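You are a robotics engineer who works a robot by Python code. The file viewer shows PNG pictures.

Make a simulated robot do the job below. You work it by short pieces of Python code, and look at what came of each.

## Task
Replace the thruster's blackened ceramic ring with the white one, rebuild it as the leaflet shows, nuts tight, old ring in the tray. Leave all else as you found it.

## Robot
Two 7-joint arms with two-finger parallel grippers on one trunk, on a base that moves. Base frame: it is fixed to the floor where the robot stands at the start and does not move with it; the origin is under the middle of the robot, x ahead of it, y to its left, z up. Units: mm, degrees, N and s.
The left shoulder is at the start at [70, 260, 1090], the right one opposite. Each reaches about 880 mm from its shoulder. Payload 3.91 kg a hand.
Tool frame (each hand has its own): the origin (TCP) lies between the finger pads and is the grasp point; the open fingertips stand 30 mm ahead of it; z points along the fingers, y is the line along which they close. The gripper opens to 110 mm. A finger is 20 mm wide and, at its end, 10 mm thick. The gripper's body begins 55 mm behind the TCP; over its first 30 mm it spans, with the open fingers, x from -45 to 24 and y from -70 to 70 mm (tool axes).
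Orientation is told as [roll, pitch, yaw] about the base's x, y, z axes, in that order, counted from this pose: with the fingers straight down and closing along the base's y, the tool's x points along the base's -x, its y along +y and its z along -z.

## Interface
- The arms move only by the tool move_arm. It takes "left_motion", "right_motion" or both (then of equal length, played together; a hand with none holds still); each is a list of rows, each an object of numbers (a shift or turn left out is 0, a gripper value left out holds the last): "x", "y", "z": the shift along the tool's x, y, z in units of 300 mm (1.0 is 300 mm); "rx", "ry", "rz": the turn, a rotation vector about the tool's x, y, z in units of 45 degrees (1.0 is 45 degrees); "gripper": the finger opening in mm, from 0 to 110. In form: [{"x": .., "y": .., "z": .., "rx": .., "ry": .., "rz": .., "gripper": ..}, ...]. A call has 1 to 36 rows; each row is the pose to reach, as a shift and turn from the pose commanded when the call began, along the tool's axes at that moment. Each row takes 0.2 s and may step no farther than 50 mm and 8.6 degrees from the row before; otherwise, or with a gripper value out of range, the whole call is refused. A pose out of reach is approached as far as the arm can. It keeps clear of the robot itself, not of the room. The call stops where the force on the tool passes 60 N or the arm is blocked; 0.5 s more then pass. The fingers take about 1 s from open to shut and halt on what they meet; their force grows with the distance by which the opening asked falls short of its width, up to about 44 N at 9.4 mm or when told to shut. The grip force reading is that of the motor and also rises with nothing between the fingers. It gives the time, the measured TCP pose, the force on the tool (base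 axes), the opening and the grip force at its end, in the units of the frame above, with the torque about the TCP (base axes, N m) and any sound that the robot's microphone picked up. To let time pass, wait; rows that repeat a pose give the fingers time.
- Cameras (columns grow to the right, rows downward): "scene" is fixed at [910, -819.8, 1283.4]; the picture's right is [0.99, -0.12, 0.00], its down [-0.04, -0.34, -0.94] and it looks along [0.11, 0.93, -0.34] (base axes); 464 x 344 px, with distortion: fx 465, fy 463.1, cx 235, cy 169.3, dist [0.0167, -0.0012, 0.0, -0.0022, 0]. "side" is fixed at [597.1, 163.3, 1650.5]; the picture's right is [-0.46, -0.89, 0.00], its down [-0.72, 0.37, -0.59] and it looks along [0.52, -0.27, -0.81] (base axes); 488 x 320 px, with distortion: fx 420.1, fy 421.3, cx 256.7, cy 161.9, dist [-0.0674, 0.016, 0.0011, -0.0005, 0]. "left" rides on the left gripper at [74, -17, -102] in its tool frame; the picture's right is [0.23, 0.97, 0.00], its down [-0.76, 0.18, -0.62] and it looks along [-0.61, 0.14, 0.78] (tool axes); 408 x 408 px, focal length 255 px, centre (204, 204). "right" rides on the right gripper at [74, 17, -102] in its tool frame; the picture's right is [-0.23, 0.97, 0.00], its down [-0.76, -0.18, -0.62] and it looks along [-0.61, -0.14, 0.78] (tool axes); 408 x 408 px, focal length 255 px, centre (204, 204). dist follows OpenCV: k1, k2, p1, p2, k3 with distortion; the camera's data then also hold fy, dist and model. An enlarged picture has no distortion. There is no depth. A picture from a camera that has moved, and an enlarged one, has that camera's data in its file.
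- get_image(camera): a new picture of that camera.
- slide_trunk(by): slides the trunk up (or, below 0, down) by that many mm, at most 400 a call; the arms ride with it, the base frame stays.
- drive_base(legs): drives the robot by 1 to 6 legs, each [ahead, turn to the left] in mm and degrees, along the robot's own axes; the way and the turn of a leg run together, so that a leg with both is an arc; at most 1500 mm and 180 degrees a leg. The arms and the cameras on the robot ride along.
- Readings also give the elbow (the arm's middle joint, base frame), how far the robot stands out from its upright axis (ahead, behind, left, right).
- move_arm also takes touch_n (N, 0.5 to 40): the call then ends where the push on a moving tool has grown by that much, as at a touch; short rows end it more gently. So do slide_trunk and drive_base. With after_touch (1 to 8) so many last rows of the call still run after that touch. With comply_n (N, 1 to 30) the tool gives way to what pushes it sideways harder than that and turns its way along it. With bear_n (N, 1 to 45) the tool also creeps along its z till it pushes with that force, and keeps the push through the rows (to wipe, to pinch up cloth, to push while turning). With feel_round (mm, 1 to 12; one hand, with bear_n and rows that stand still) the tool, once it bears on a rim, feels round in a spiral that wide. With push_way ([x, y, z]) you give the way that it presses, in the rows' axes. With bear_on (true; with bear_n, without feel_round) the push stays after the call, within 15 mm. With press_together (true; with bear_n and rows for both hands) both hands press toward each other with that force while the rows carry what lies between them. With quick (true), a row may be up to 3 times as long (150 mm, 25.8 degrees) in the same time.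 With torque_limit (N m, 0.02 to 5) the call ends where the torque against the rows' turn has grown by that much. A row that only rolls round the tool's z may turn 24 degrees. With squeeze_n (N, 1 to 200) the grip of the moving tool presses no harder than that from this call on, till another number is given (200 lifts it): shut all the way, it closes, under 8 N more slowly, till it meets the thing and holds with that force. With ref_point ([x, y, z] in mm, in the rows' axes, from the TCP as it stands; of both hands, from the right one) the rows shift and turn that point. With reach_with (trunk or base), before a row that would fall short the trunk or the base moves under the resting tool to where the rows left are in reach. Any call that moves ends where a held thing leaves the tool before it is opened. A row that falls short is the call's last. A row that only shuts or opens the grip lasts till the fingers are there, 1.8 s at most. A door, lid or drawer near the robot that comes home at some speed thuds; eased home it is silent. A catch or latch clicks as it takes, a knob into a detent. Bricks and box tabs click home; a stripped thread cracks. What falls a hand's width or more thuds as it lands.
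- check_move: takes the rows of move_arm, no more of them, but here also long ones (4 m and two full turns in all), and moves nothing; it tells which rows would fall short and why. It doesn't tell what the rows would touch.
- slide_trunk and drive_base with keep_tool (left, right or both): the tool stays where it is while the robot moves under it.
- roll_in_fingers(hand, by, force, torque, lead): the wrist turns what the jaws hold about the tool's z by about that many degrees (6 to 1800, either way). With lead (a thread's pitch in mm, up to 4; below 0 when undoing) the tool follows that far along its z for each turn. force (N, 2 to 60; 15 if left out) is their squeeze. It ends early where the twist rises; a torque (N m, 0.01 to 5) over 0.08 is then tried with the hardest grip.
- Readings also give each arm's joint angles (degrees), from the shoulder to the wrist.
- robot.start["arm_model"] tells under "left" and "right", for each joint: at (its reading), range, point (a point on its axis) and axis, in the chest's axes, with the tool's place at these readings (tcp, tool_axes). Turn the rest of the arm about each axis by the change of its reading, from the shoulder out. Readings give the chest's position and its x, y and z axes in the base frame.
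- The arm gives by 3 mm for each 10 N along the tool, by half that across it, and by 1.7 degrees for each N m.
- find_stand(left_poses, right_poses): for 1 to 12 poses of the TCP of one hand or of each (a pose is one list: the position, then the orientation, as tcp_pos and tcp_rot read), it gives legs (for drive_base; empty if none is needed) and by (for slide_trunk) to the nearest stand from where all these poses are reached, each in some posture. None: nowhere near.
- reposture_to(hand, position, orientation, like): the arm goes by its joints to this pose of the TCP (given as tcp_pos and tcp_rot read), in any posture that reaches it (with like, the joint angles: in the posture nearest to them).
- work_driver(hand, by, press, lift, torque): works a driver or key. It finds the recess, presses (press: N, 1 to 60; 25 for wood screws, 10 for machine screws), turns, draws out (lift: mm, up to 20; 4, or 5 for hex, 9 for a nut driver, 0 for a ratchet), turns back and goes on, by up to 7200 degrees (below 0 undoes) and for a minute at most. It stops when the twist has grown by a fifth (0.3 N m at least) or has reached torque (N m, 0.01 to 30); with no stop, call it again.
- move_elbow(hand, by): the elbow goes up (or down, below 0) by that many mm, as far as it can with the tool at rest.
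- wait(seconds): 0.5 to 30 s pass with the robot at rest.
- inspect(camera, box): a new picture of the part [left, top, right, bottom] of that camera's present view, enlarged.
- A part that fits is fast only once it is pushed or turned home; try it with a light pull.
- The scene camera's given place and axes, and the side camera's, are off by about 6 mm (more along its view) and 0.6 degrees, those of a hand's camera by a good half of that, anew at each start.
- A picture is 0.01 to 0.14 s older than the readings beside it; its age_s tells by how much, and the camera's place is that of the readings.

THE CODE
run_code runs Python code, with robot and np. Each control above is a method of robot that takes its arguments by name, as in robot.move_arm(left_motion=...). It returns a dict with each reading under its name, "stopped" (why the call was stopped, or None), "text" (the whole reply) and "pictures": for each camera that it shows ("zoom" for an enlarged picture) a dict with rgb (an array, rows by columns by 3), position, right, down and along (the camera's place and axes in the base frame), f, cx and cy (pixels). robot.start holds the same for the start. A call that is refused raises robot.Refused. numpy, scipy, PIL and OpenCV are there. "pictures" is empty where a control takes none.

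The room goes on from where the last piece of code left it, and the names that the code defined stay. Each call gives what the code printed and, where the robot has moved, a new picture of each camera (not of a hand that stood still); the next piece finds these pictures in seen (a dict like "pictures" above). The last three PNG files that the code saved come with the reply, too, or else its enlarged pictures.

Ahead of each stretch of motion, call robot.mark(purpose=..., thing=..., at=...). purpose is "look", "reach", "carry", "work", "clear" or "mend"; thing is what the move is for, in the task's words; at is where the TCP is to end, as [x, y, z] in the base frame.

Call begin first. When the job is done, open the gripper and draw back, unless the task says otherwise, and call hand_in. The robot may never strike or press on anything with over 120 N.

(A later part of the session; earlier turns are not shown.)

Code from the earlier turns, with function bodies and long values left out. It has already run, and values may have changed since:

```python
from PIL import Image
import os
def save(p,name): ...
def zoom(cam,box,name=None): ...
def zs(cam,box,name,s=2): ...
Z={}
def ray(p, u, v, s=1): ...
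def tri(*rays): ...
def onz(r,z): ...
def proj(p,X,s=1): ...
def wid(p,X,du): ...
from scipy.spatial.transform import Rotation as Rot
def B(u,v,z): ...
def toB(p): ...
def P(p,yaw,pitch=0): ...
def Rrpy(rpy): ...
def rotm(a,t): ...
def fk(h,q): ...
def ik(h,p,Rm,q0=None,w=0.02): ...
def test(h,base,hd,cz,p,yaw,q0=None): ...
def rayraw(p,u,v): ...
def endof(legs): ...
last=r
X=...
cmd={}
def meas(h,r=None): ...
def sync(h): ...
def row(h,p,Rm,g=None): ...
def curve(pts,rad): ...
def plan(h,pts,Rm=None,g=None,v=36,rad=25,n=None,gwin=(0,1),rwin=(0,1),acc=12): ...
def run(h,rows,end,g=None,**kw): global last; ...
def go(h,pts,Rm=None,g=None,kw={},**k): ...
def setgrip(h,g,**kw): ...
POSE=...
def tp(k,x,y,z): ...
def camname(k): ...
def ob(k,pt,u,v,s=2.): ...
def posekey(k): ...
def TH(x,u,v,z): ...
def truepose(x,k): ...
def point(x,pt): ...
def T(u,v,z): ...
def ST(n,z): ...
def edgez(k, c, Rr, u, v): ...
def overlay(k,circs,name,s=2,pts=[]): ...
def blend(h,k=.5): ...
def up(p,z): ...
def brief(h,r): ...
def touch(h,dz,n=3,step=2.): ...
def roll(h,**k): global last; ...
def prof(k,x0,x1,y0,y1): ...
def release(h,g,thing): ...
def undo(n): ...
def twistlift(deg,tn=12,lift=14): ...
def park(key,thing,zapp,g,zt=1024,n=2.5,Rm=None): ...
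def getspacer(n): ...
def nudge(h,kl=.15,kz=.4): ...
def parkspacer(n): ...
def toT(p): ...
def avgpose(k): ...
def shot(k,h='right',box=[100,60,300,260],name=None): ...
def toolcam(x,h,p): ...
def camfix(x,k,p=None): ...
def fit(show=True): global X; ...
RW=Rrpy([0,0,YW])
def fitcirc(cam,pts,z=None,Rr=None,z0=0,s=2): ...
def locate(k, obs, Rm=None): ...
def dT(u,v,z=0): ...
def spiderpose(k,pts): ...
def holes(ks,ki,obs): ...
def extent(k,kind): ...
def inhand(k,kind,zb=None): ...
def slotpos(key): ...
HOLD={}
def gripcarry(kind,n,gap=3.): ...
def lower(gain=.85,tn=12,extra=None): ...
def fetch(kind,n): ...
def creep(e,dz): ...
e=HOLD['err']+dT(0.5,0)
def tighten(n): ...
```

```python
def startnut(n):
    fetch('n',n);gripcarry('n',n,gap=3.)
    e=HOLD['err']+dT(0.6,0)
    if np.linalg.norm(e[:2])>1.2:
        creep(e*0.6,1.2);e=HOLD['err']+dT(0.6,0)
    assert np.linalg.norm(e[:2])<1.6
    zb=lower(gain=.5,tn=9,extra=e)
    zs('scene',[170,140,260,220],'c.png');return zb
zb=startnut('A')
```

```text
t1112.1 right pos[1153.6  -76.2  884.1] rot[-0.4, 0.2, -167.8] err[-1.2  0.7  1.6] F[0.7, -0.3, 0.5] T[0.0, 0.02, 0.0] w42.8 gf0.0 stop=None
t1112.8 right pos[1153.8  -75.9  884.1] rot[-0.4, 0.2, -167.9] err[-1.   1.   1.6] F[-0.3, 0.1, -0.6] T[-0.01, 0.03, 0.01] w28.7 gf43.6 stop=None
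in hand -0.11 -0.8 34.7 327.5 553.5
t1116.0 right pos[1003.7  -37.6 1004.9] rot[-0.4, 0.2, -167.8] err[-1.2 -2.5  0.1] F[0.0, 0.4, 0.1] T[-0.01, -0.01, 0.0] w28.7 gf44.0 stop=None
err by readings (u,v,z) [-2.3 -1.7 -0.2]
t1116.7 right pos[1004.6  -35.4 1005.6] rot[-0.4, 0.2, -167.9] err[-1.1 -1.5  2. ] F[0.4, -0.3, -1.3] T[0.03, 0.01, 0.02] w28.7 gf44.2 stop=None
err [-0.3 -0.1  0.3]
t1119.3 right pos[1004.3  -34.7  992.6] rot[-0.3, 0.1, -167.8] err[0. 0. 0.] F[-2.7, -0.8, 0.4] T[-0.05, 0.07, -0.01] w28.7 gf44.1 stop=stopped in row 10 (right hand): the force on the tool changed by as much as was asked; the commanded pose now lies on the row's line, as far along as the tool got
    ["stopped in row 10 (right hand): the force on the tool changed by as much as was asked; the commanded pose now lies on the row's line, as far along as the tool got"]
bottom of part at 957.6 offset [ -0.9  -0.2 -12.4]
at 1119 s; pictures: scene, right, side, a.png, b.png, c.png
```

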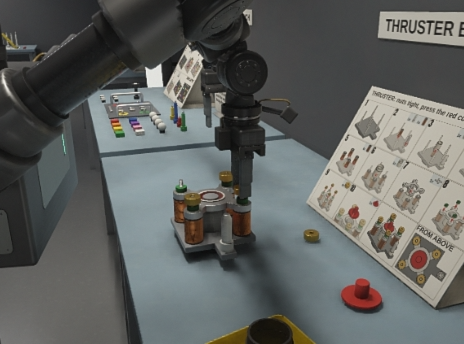

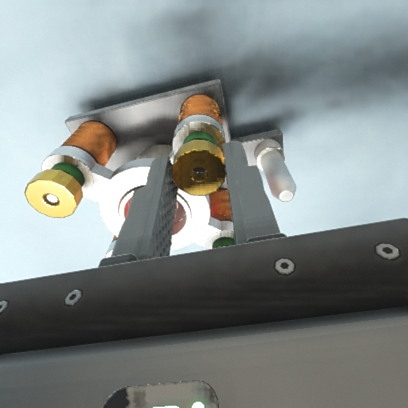

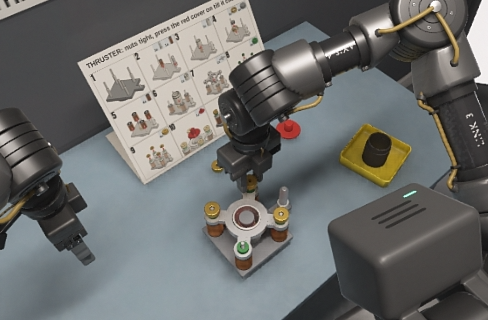

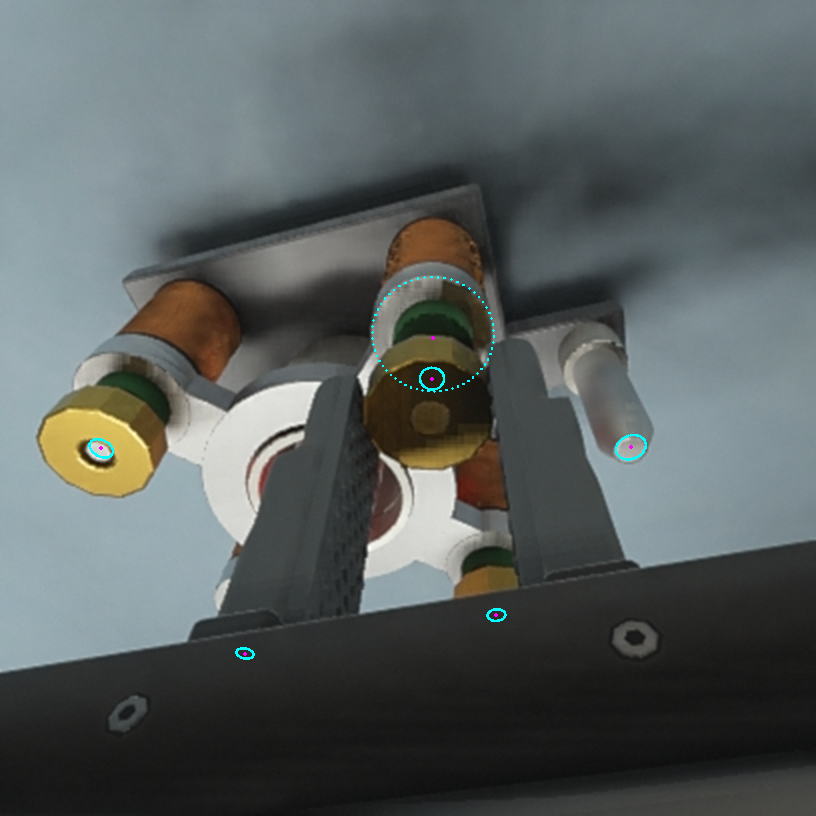

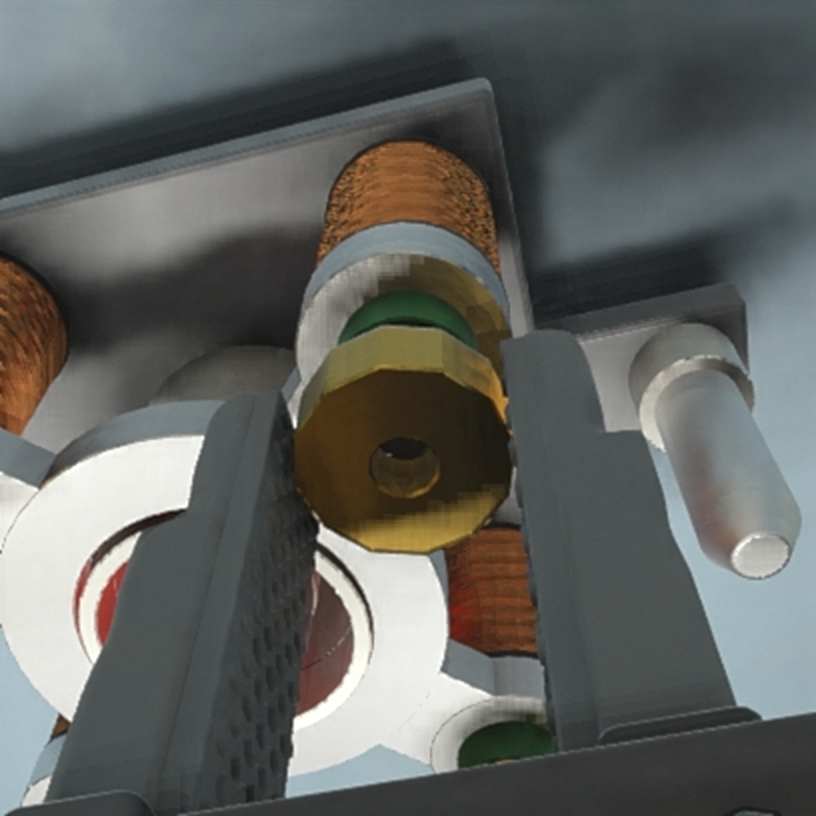

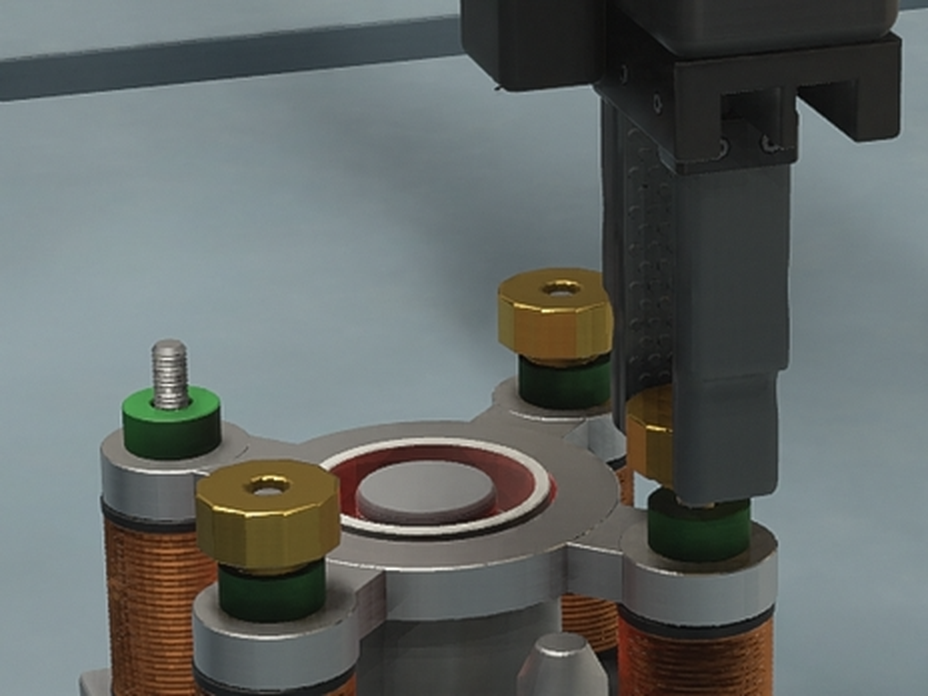

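```python
tighten('A')
assert last['stopped'] and 'too hard' in last['stopped'] and cmd['right'][0][2]<989
def startnut(n):
    fetch('n',n);gripcarry('n',n,gap=3.)
    e=HOLD['err']+dT(0.9,0.2)
    if np.linalg.norm(e[:2])>1.2:
        creep(e*0.6,1.2);e=HOLD['err']+dT(0.9,0.2)
    assert np.linalg.norm(e[:2])<1.6
    zb=lower(gain=.5,tn=9,extra=e)
    zs('scene',[170,140,260,220],'c.png');return zb
zb=startnut('C');os.remove('a.png')
```

```text
t1179.8 right pos[1003.8  -34.5  988.9] rot[-1.1, 0.1, 42.3] err[-1.   0.2 -3.4] F[0.4, 0.7, 0.4] T[0.0, 0.0, 0.0] w45.4 gf0.0 stop=None
    ['fingers rolled: 1050.0', 'strokes: 7']
   j [115.9, 8.5, -93.7, 103.7, -84.8, 24.4, 144.4]
t1241.5 right pos[1002.9  -35.1  986.6] rot[-0.5, 0.2, 42.4] err[-0.9 -0.6 -2.3] F[-0.5, 0.1, 0.3] T[0.01, 0.01, 0.0] w45.4 gf0.1 stop=None
    ['fingers rolled: 900.0', 'strokes: 6']
   j [116.1, 8.7, -94.6, 103.9, -83.5, 24.8, 144.4]
Traceback (most recent call last):
  File "code76", line 3, in <module>
    assert last['stopped'] and 'too hard' in last['stopped'] and cmd['right'][0][2]<989
           ^^^^^^^^^^^^^^^^^^^^^^^^^^^^^^^^^^^^^^^^^^^^^^^^^^^^^^^^^^^^^^^^^^^^^^^^^^^^
AssertionError
at 1242 s; pictures: scene, right, side, b.png, c.png
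```

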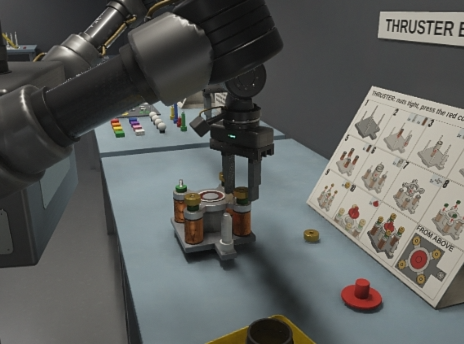

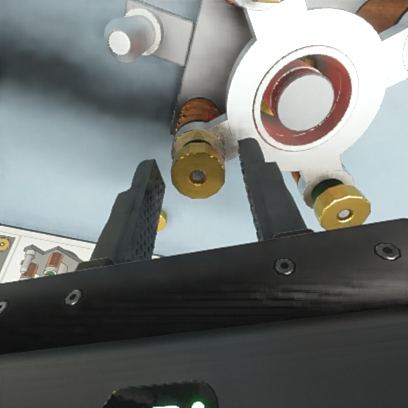

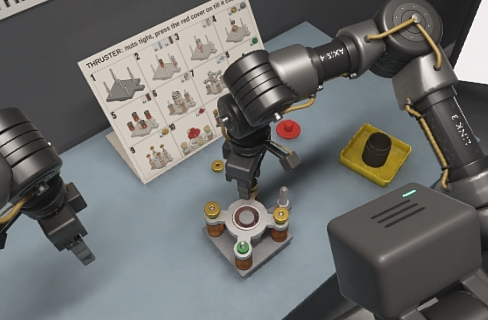

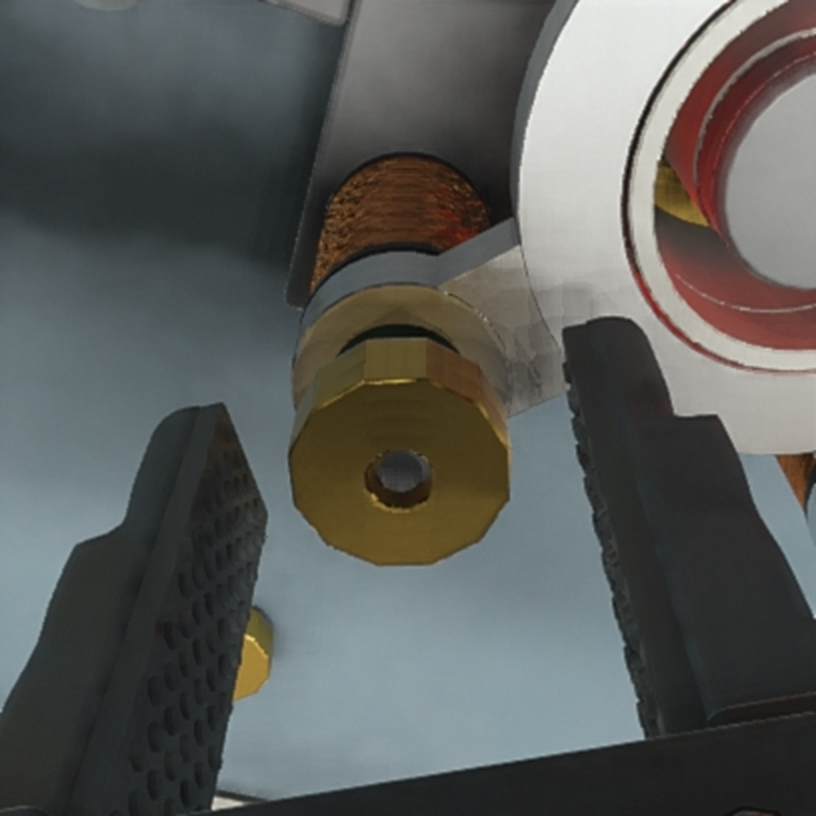

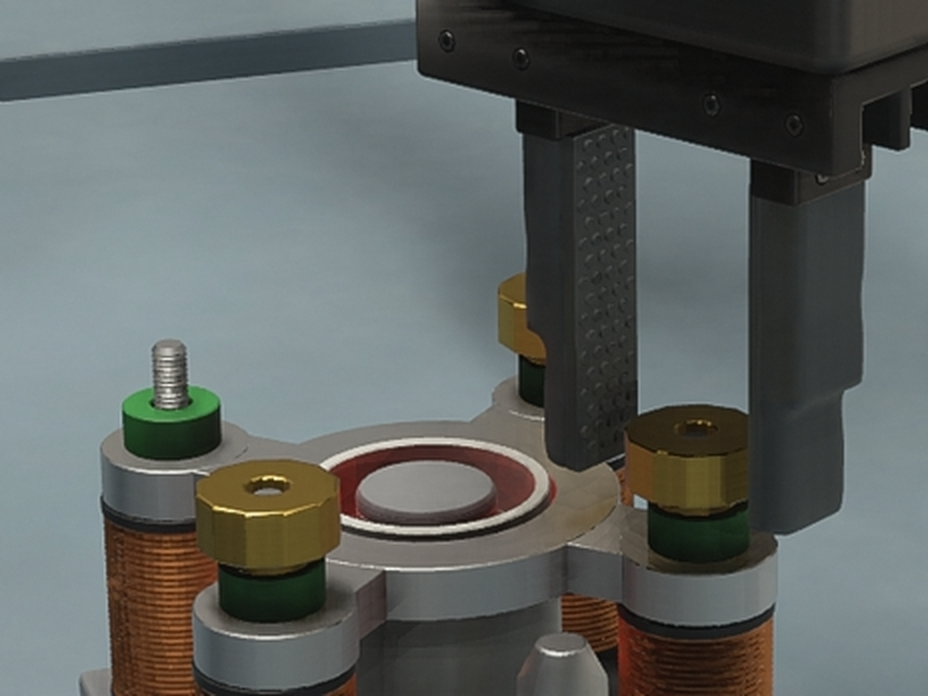

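```python
r=roll('right',by=300,force=35,lead=1.5,torque=0.6)
shot('rtA',name='b.png');Z['sctA']=zs('scene',[170,140,260,220],'c.png');cmd['right']=(POSE['rtA'][1],cmd['right'][1])
```

```text
t1277.3 right pos[1004.2  -33.8  985.5] rot[0.2, 0.2, 138.2] err[ 1.   1.  -0.5] F[0.5, -0.3, 0.2] T[0.0, 0.01, 0.0] w45.4 gf0.0 stop=the twist at the wrist rose to the torque asked for
    ['fingers rolled: 260.0', 'strokes: 4', 'stopped: the twist at the wrist rose to the torque asked for']
   j [116.0, 8.8, -94.9, 103.8, -83.2, 24.7, 48.6]
at 1277 s; pictures: scene, right, side, b.png, c.png
```

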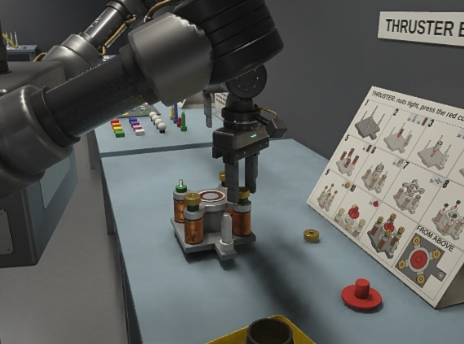

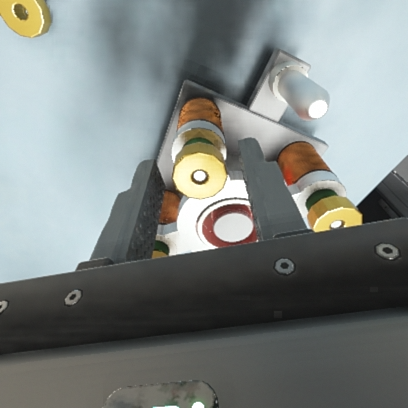

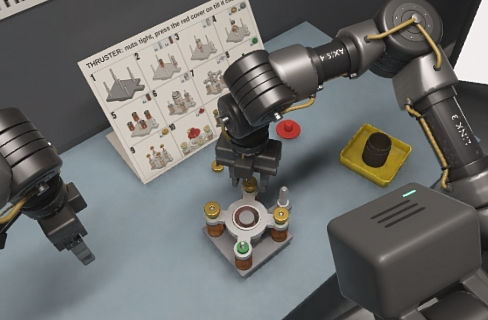

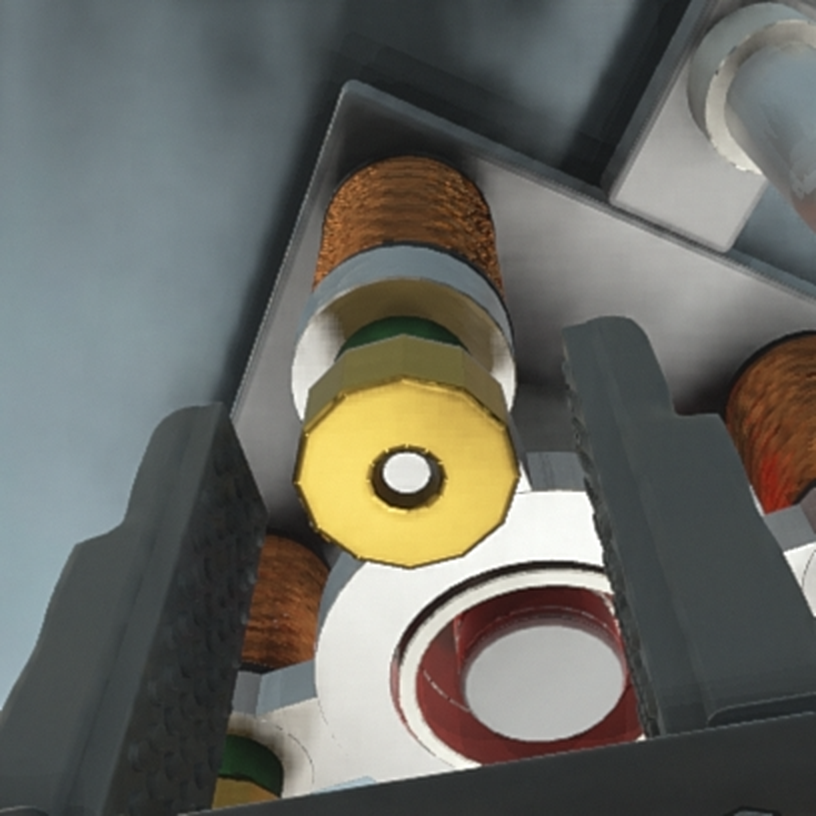

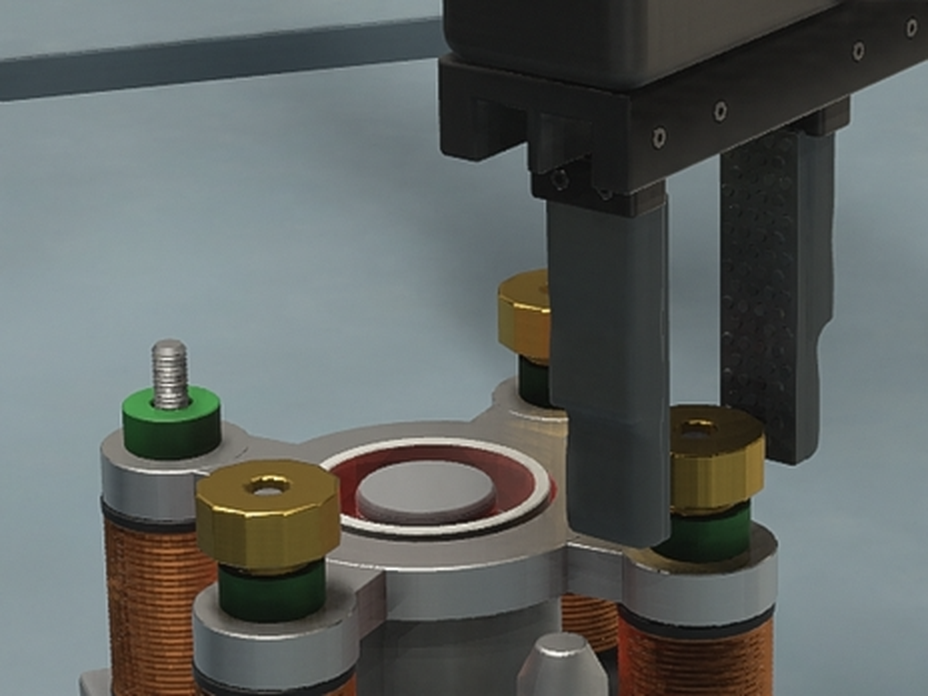

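```python
def startnut(n):
    fetch('n',n);gripcarry('n',n,gap=3.)
    e=HOLD['err']+dT(0.9,0.2)
    if np.linalg.norm(e[:2])>1.2:
        creep(e*0.6,1.2);e=HOLD['err']+dT(0.9,0.2)
    assert np.linalg.norm(e[:2])<1.6
    zb=lower(gain=.5,tn=9,extra=e)
    zs('scene',[170,140,260,220],'c.png');return zb
zb=startnut('C');os.remove('a.png')
```

```text
t1280.0 right pos[1141.   -24.8  882.8] rot[0.0, -0.1, -168.2] err[-2.  -3.   0.3] F[0.5, 0.5, -0.4] T[0.01, 0.0, 0.03] w43.3 gf0.0 stop=None
t1281.0 right pos[1141.2  -24.7  882.7] rot[0.0, -0.1, -168.2] err[-1.8 -2.9  0.2] F[0.2, -0.6, 0.1] T[0.0, 0.05, -0.02] w29.0 gf44.0 stop=None
in hand 1.66 -0.7 33.7 317.5 547.5
t1284.9 right pos[ 895.4   34.8 1002.8] rot[0.0, -0.1, -168.2] err[ 1.6 -0.4 -1. ] F[0.0, 0.3, -0.1] T[-0.01, -0.01, 0.0] w29.0 gf44.4 stop=None
err by readings (u,v,z) [ 1.5 -1.1 -1. ]
t1285.6 right pos[ 892.6   34.7 1003.6] rot[0.0, -0.1, -168.2] err[ 0.3 -0.7  1. ] F[0.4, -0.3, 0.5] T[0.0, 0.01, 0.02] w29.0 gf44.3 stop=None
err [-0.9  0.3 -0.6]
t1287.3 right pos[ 894.3   34.3 1000.7] rot[-0.2, 0.2, -168.3] err[0. 0. 0.] F[1.1, 1.5, -0.5] T[-0.01, -0.04, 0.01] w29.0 gf43.7 stop=stopped in row 6 (right hand): the force on the tool changed by as much as was asked; the commanded pose now lies on the row's line, as far along as the tool got
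    ["stopped in row 6 (right hand): the force on the tool changed by as much as was asked; the commanded pose now lies on the row's line, as far along as the tool got"]
bottom of part at 966.4 offset [ 0.3 -0.2 -3.7]
at 1287 s; pictures: scene, right, side, b.png, c.png
```

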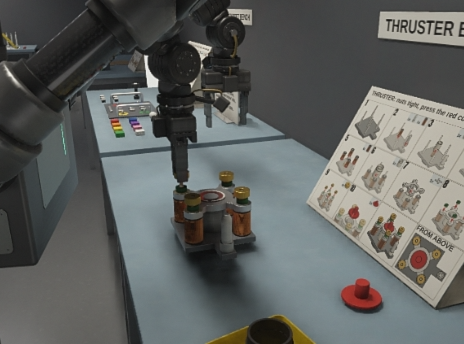

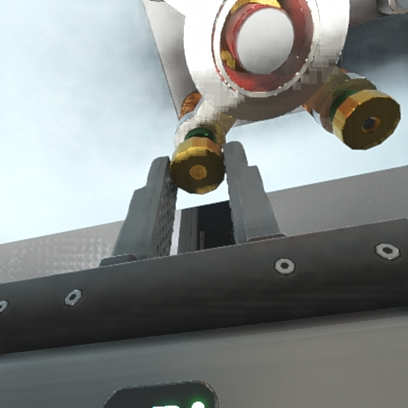

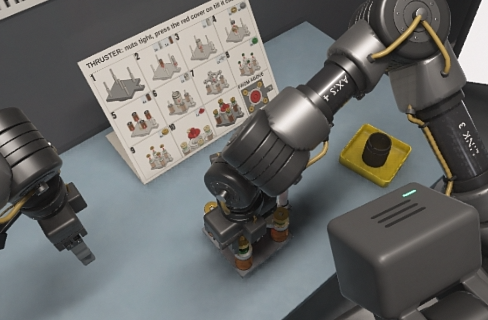

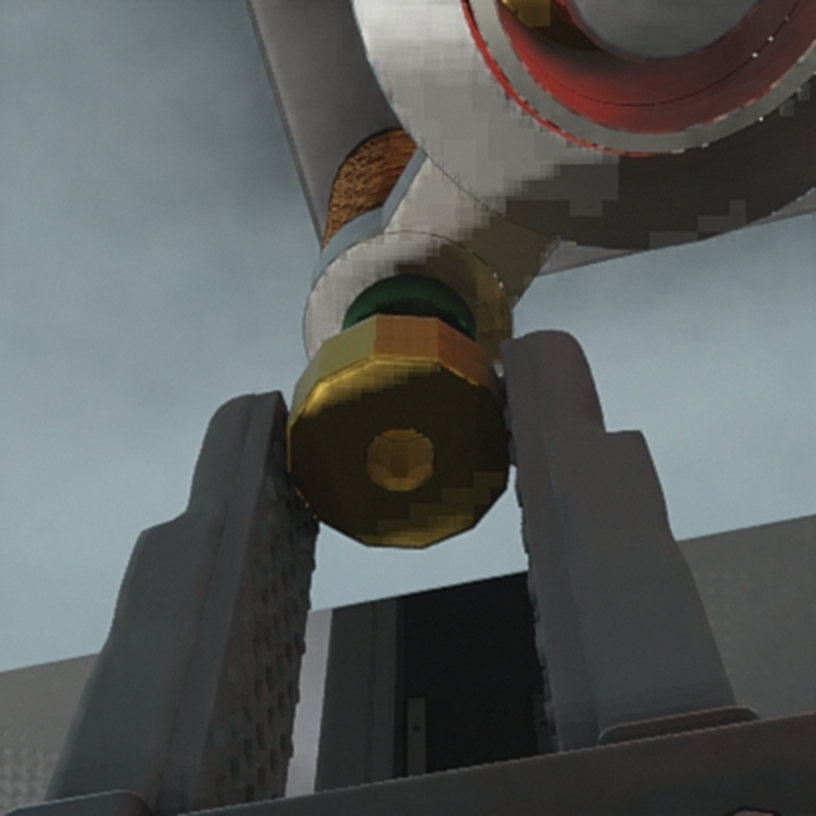

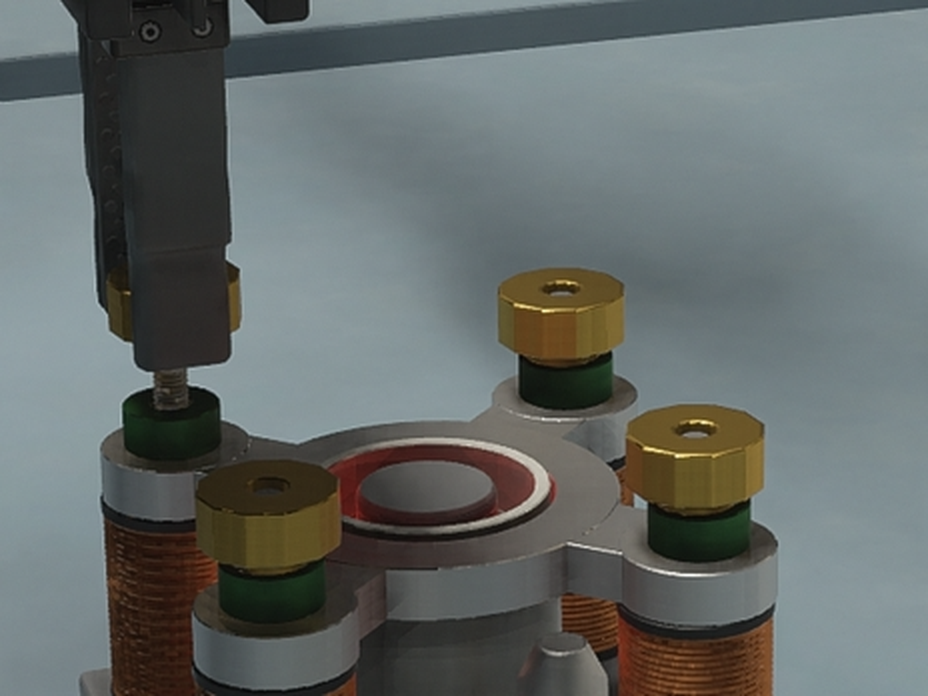

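```python
robot.mark(purpose='mend',thing='nut',at=list(ST('C',993)))
creep(dT(1.4,0.6),-0.6)
zs('right',[100,60,300,260],'b.png');zs('scene',[170,140,260,220],'c.png');os.remove('a.png')
```

```text
t1288.0 right pos[ 892.3   35.1 1000.2] rot[0.0, 0.3, -168.2] err[ 0.3  0.9 -0.5] F[0.5, -0.4, -0.9] T[0.02, 0.0, 0.01] w29.0 gf44.0 stop=None
err [-1.  -0.5 -3.8]
at 1288 s; pictures: scene, side, b.png, c.png
```

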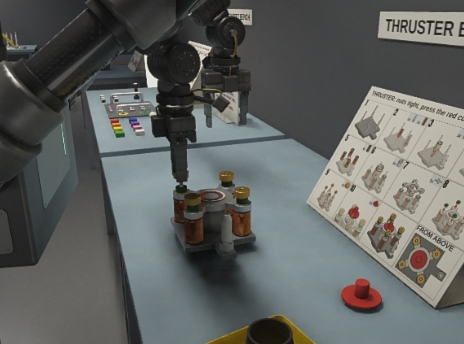

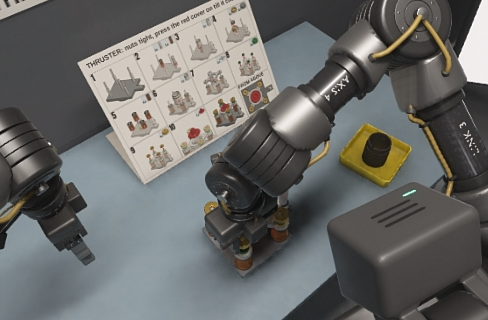

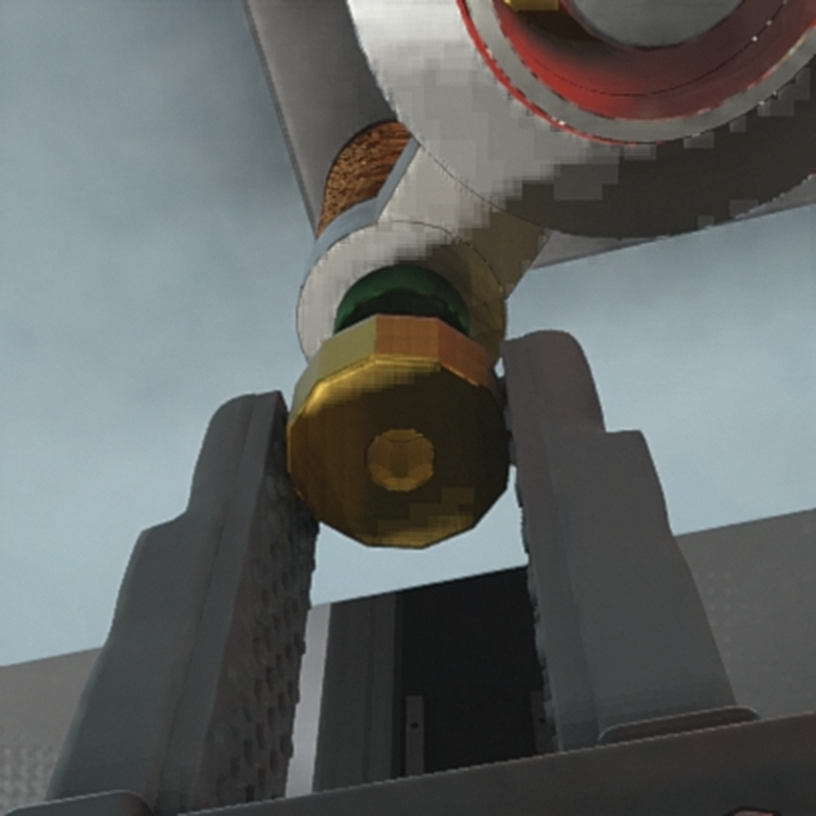

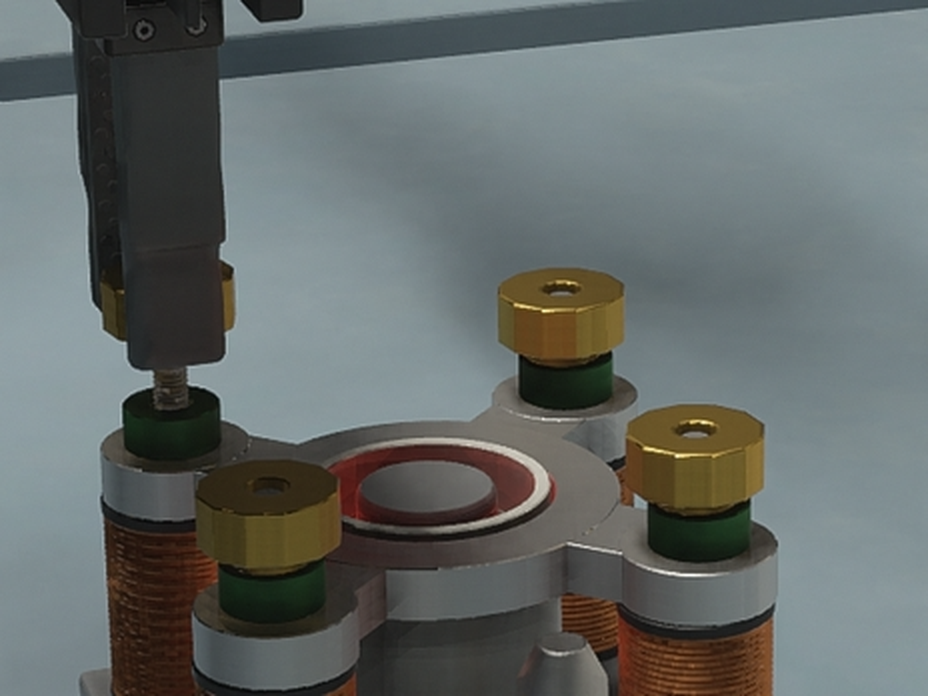

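```python
robot.mark(purpose='carry',thing='nut',at=list(ST('C',992)))
c,Rc=cmd['right']
rows=[row('right',c-[0,0,z],Rc) for z in (1.5,3,5,7,9,11,13,14.5)]
r=run('right',rows,(c-[0,0,14.5],Rc),touch_n=10)
shot('rlnC2');zb=POSE['rlnC2'][1][2]-HOLD['zb'];print(zb)
assert zb<960.5
robot.mark(purpose='work',thing='nut',at=list(ST('C',987)))
for i in range(2):
    r=roll('right',by=1800 if i==0 else 900,force=20 if i==0 else 35,lead=1.5,torque=0.6)
    if r['stopped']: break
shot('rtC',name='b.png');Z['sctC']=zs('scene',[170,140,260,220],'c.png');cmd['right']=(POSE['rtC'][1],cmd['right'][1])
```

```text
t1290.3 right pos[893.   33.8 990.2] rot[0.0, 0.2, -168.2] err[0. 0. 0.] F[-2.8, -0.3, -0.1] T[-0.06, 0.03, -0.02] w29.0 gf44.0 stop=stopped in row 8 (right hand): the force on the tool changed by as much as was asked; the commanded pose now lies on the row's line, as far along as the tool got
    ["stopped in row 8 (right hand): the force on the tool changed by as much as was asked; the commanded pose now lies on the row's line, as far along as the tool got"]
956.7211566070894
t1351.1 right pos[895.6  34.2 987.3] rot[0.2, 0.5, 61.3] err[ 2.6  0.4 -2.9] F[-0.2, 0.1, -0.2] T[-0.03, 0.04, 0.01] w45.2 gf0.1 stop=None
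    ['fingers rolled: 1030.0', 'strokes: 7']
   j [114.9, -2.3, -83.3, 115.2, -83.9, 25.2, 150.5]
t1414.5 right pos[895.   35.6 985.8] rot[0.2, -0.4, 61.3] err[-0.6  1.4 -1.5] F[-0.1, -0.1, 0.1] T[0.02, -0.03, 0.01] w44.7 gf0.0 stop=None
    ['fingers rolled: 900.0', 'strokes: 6']
   j [114.6, -2.0, -83.1, 115.8, -83.6, 24.2, 150.9]
at 1415 s; pictures: scene, right, side, b.png, c.png
```

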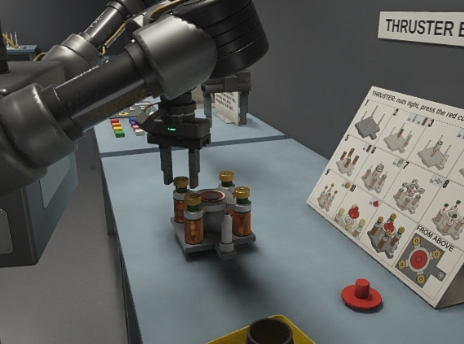

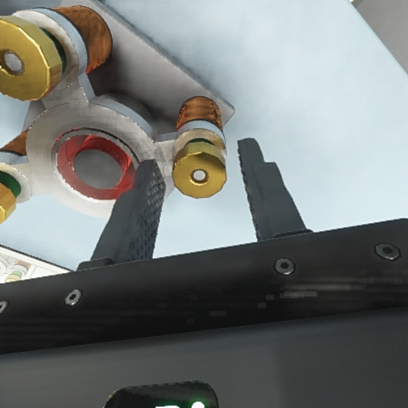

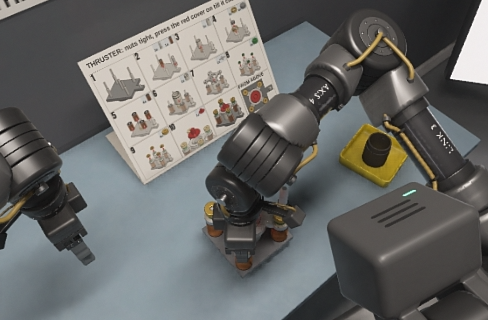

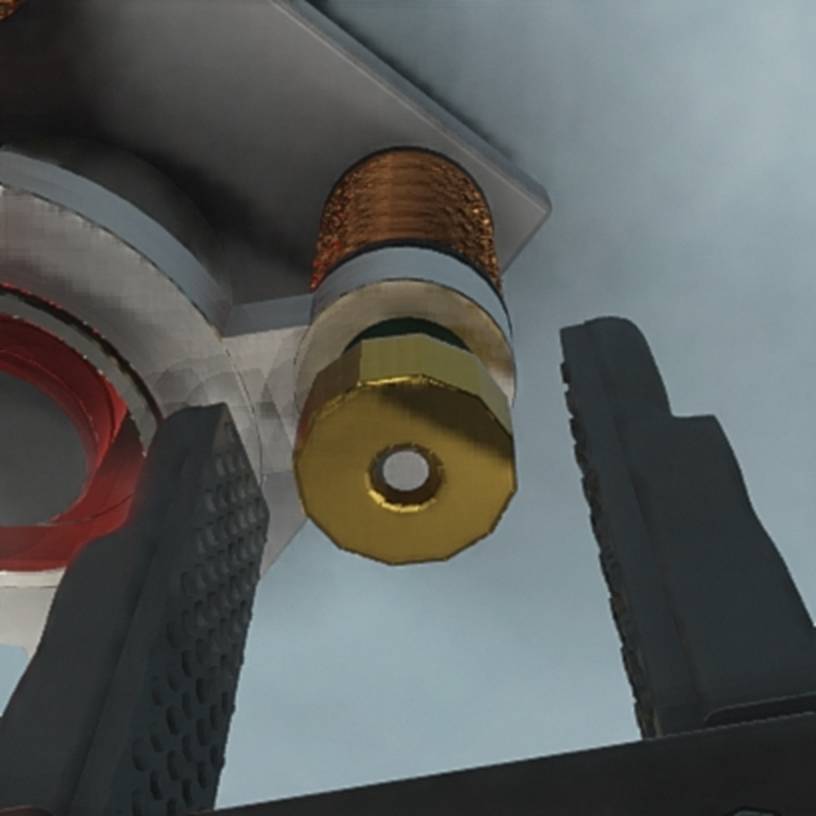

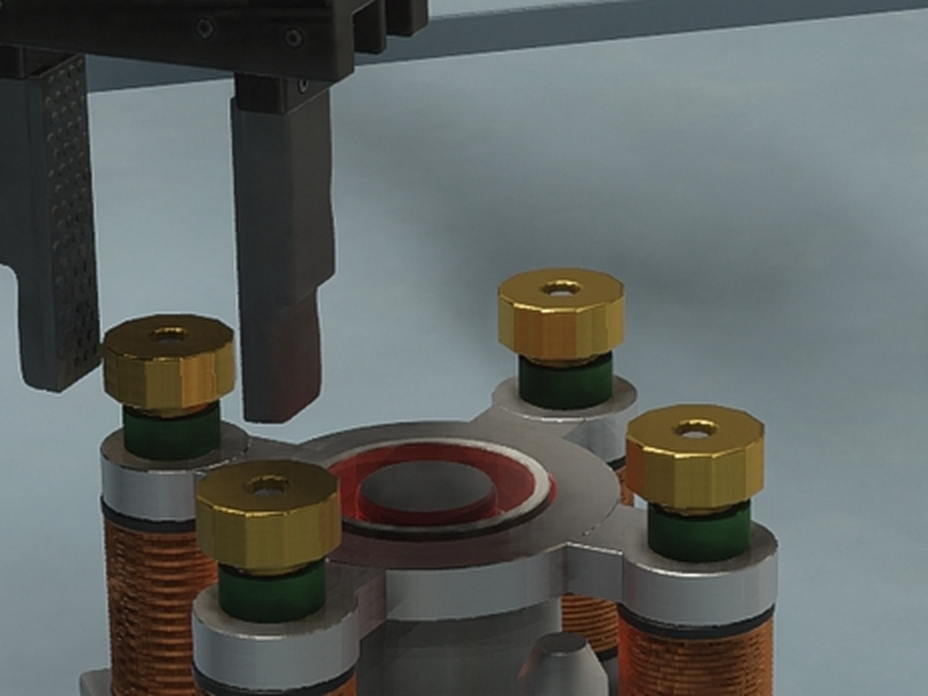

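```python
r=roll('right',by=150,force=60,lead=1.5,torque=0.55)
shot('rtC');Z['sctC2']=zs('scene',[170,140,260,220],'c.png');cmd['right']=(POSE['rtC'][1],cmd['right'][1])
```

```text
t1454.3 right pos[896.2  35.8 985.9] rot[-0.2, -0.7, 82.1] err[ 1.2  0.7 -0. ] F[0.5, 0.5, -0.1] T[0.01, -0.01, 0.01] w44.4 gf0.0 stop=None
    ['fingers rolled: 150.0', 'strokes: 5']
   j [114.1, -1.9, -83.1, 116.0, -83.6, 23.7, 130.3]
at 1454 s; pictures: scene, right, side, c.png
```

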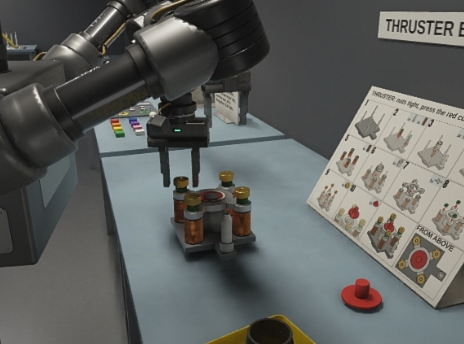

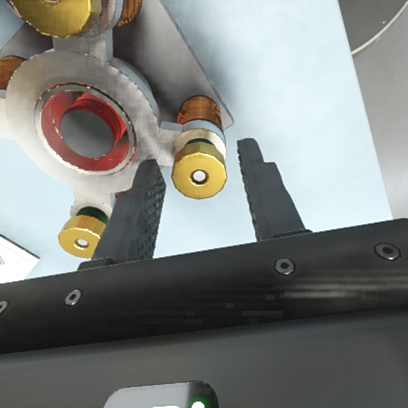

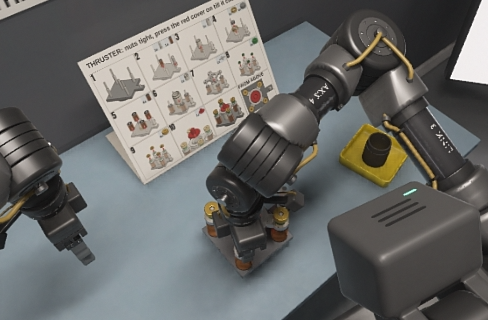

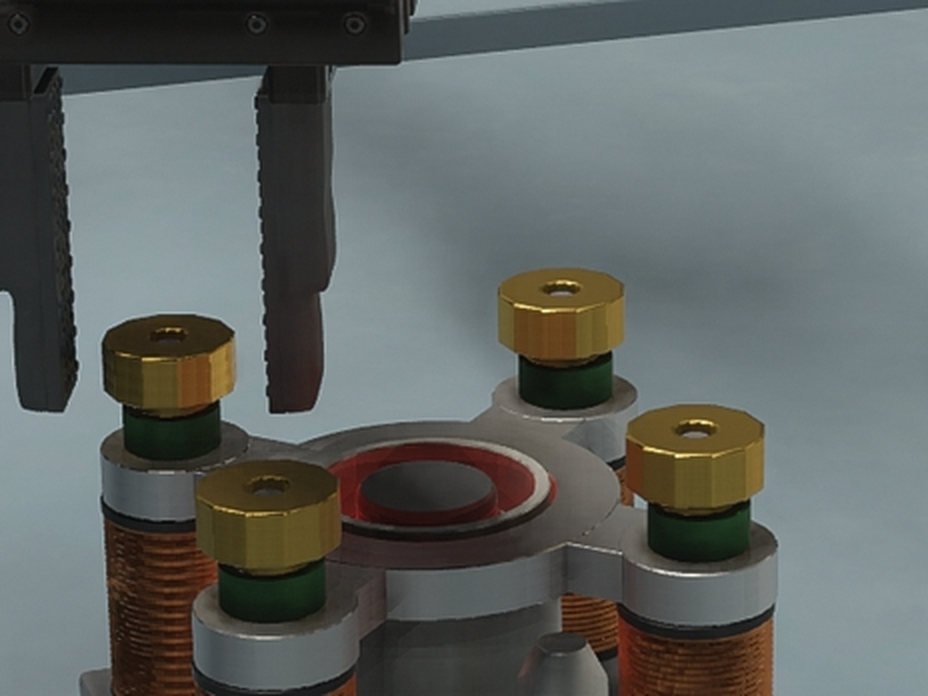

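```python
def crop(k,box): return Image.fromarray(Z[k]['rgb'].astype(np.uint8)).crop(box).resize(((box[2]-box[0])*4,(box[3]-box[1])*4),Image.LANCZOS)
im=Image.new('RGB',(960,320))
for i,k in enumerate(('sc1','sctC','sctC2')): im.paste(crop(k,(45,150,125,230)),(i*320,0))
im.save('a.png')
def edges(k,x0,x1,y0,y1):
    a=Z[k]['rgb'].astype(float)[y0:y1,x0:x1].mean(1);v=(a[:,0]-a[:,2])/(a.sum(1)+10);g=np.gradient(v)
    w=np.clip(g[:14],0,None)**2;return round(y0+(w*np.arange(14)).sum()/w.sum(),2)
for k in ('sc1','sc3','sctC','sctC2'): print(k,'C',edges(k,76,94,150,215),'B',edges(k,272,290,127,190))
zs('right',[160,130,240,210],'b.png')
```

```text
sc1 C 157.19 B 134.21
sc3 C 157.25 B 133.92
sctC C 158.21 B 133.92
sctC2 C 157.93 B 133.93
at 1454 s; pictures: a.png, b.png
```

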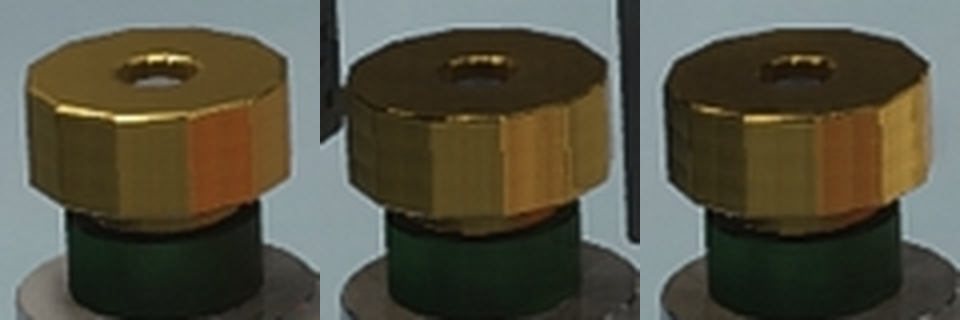

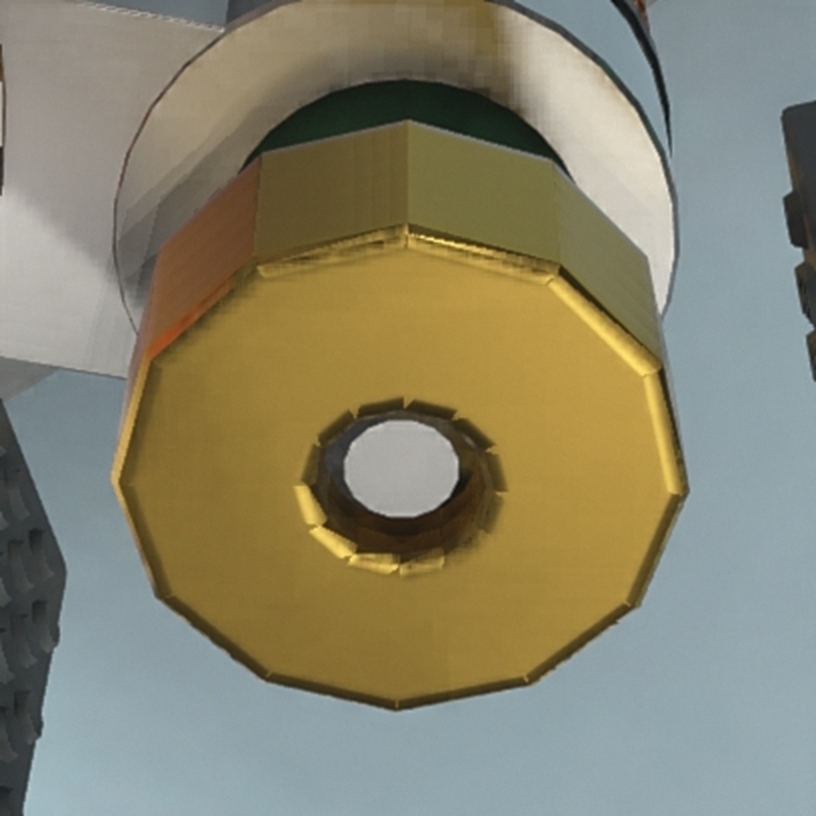

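```python
r=setgrip('right',0,squeeze_n=200)
c,Rc=cmd['right']
Rz=lambda a:Rc@Rot.from_euler('z',a,degrees=True).as_matrix()
rows=[row('right',c,Rz(a)) for a in np.arange(2,19,2.)]
r=run('right',rows,(c,Rz(18)),torque_limit=0.45)
Z['sctC3']=zoom('scene',[170,140,260,220])
```

```text
t1455.1 right pos[896.4  35.  986. ] rot[-0.1, -0.7, 82.1] err[ 0.6 -0.7  1. ] F[-0.9, -0.4, 0.2] T[-0.06, -0.14, 0.01] w28.1 gf43.9 stop=None
t1456.1 right pos[896.4  35.1 985.9] rot[0.0, -0.7, 80.0] err[0. 0. 0.] F[0.0, 0.3, -0.9] T[0.01, 0.0, -0.2] w28.1 gf43.9 stop=stopped in row 3 (right hand): the torque grew by the amount asked; the commanded pose is now the measured one
    ['stopped in row 3 (right hand): the torque grew by the amount asked; the commanded pose is now the measured one']
at 1456 s; pictures: scene, right, side, 399_zoom.png
```

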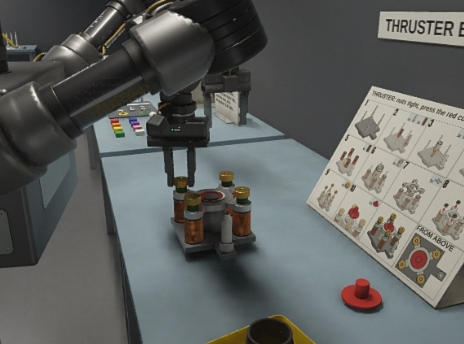

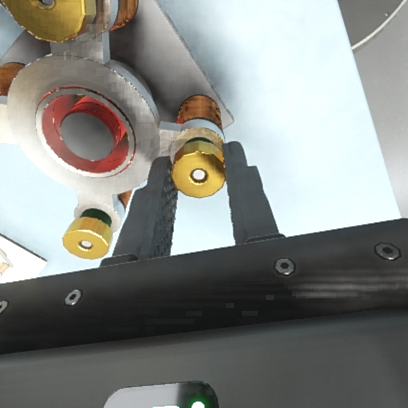

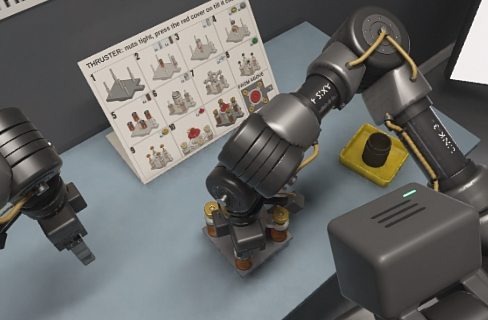

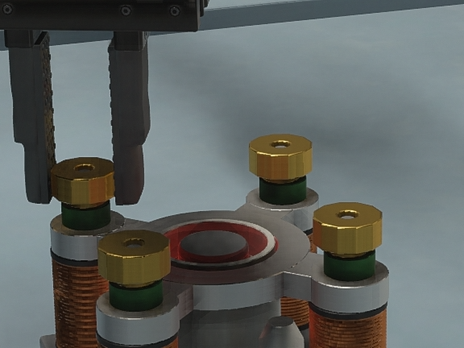

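```python
release('right',43,'nut');shot('rtC');cmd['right']=(POSE['rtC'][1],cmd['right'][1])
Z['sctC4']=zoom('scene',[170,140,260,220])
im=Image.new('RGB',(960,320))
for i,k in enumerate(('sc1','sctC2','sctC4')): im.paste(crop(k,(45,150,125,230)),(i*320,0))
im.save('a.png')
c=cmd['right'][0];s=np.array([1166.4,-225.1,891.5])
robot.mark(purpose='reach',thing='red cover',at=list(s))
go('right',[up(c,1020),T(80,-100,1020),up(s,965),s],RW,g=38,gwin=(0.2,1),rad=28,rwin=(0.06,0.85))
shot('rc0',name='b.png');overlay('rc0',[(tp('rc0',0,0,9.5),10.8),(tp('rc0',0,0,33),31)],'b.png')
```

```text
t1456.6 right pos[895.2  35.5 986. ] rot[0.0, -0.6, 80.4] err[-1.2  0.4  0.1] F[0.0, 0.2, -0.5] T[0.06, 0.02, 0.03] w43.2 gf0.0 stop=None
t1461.2 right pos[1168.3 -222.5  891. ] rot[0.0, -0.3, -167.4] err[ 1.9  2.6 -0.5] F[-0.3, 0.2, -0.3] T[-0.02, 0.02, -0.01] w38.1 gf0.1 stop=None
at 1461 s; pictures: scene, right, side, a.png, b.png
```

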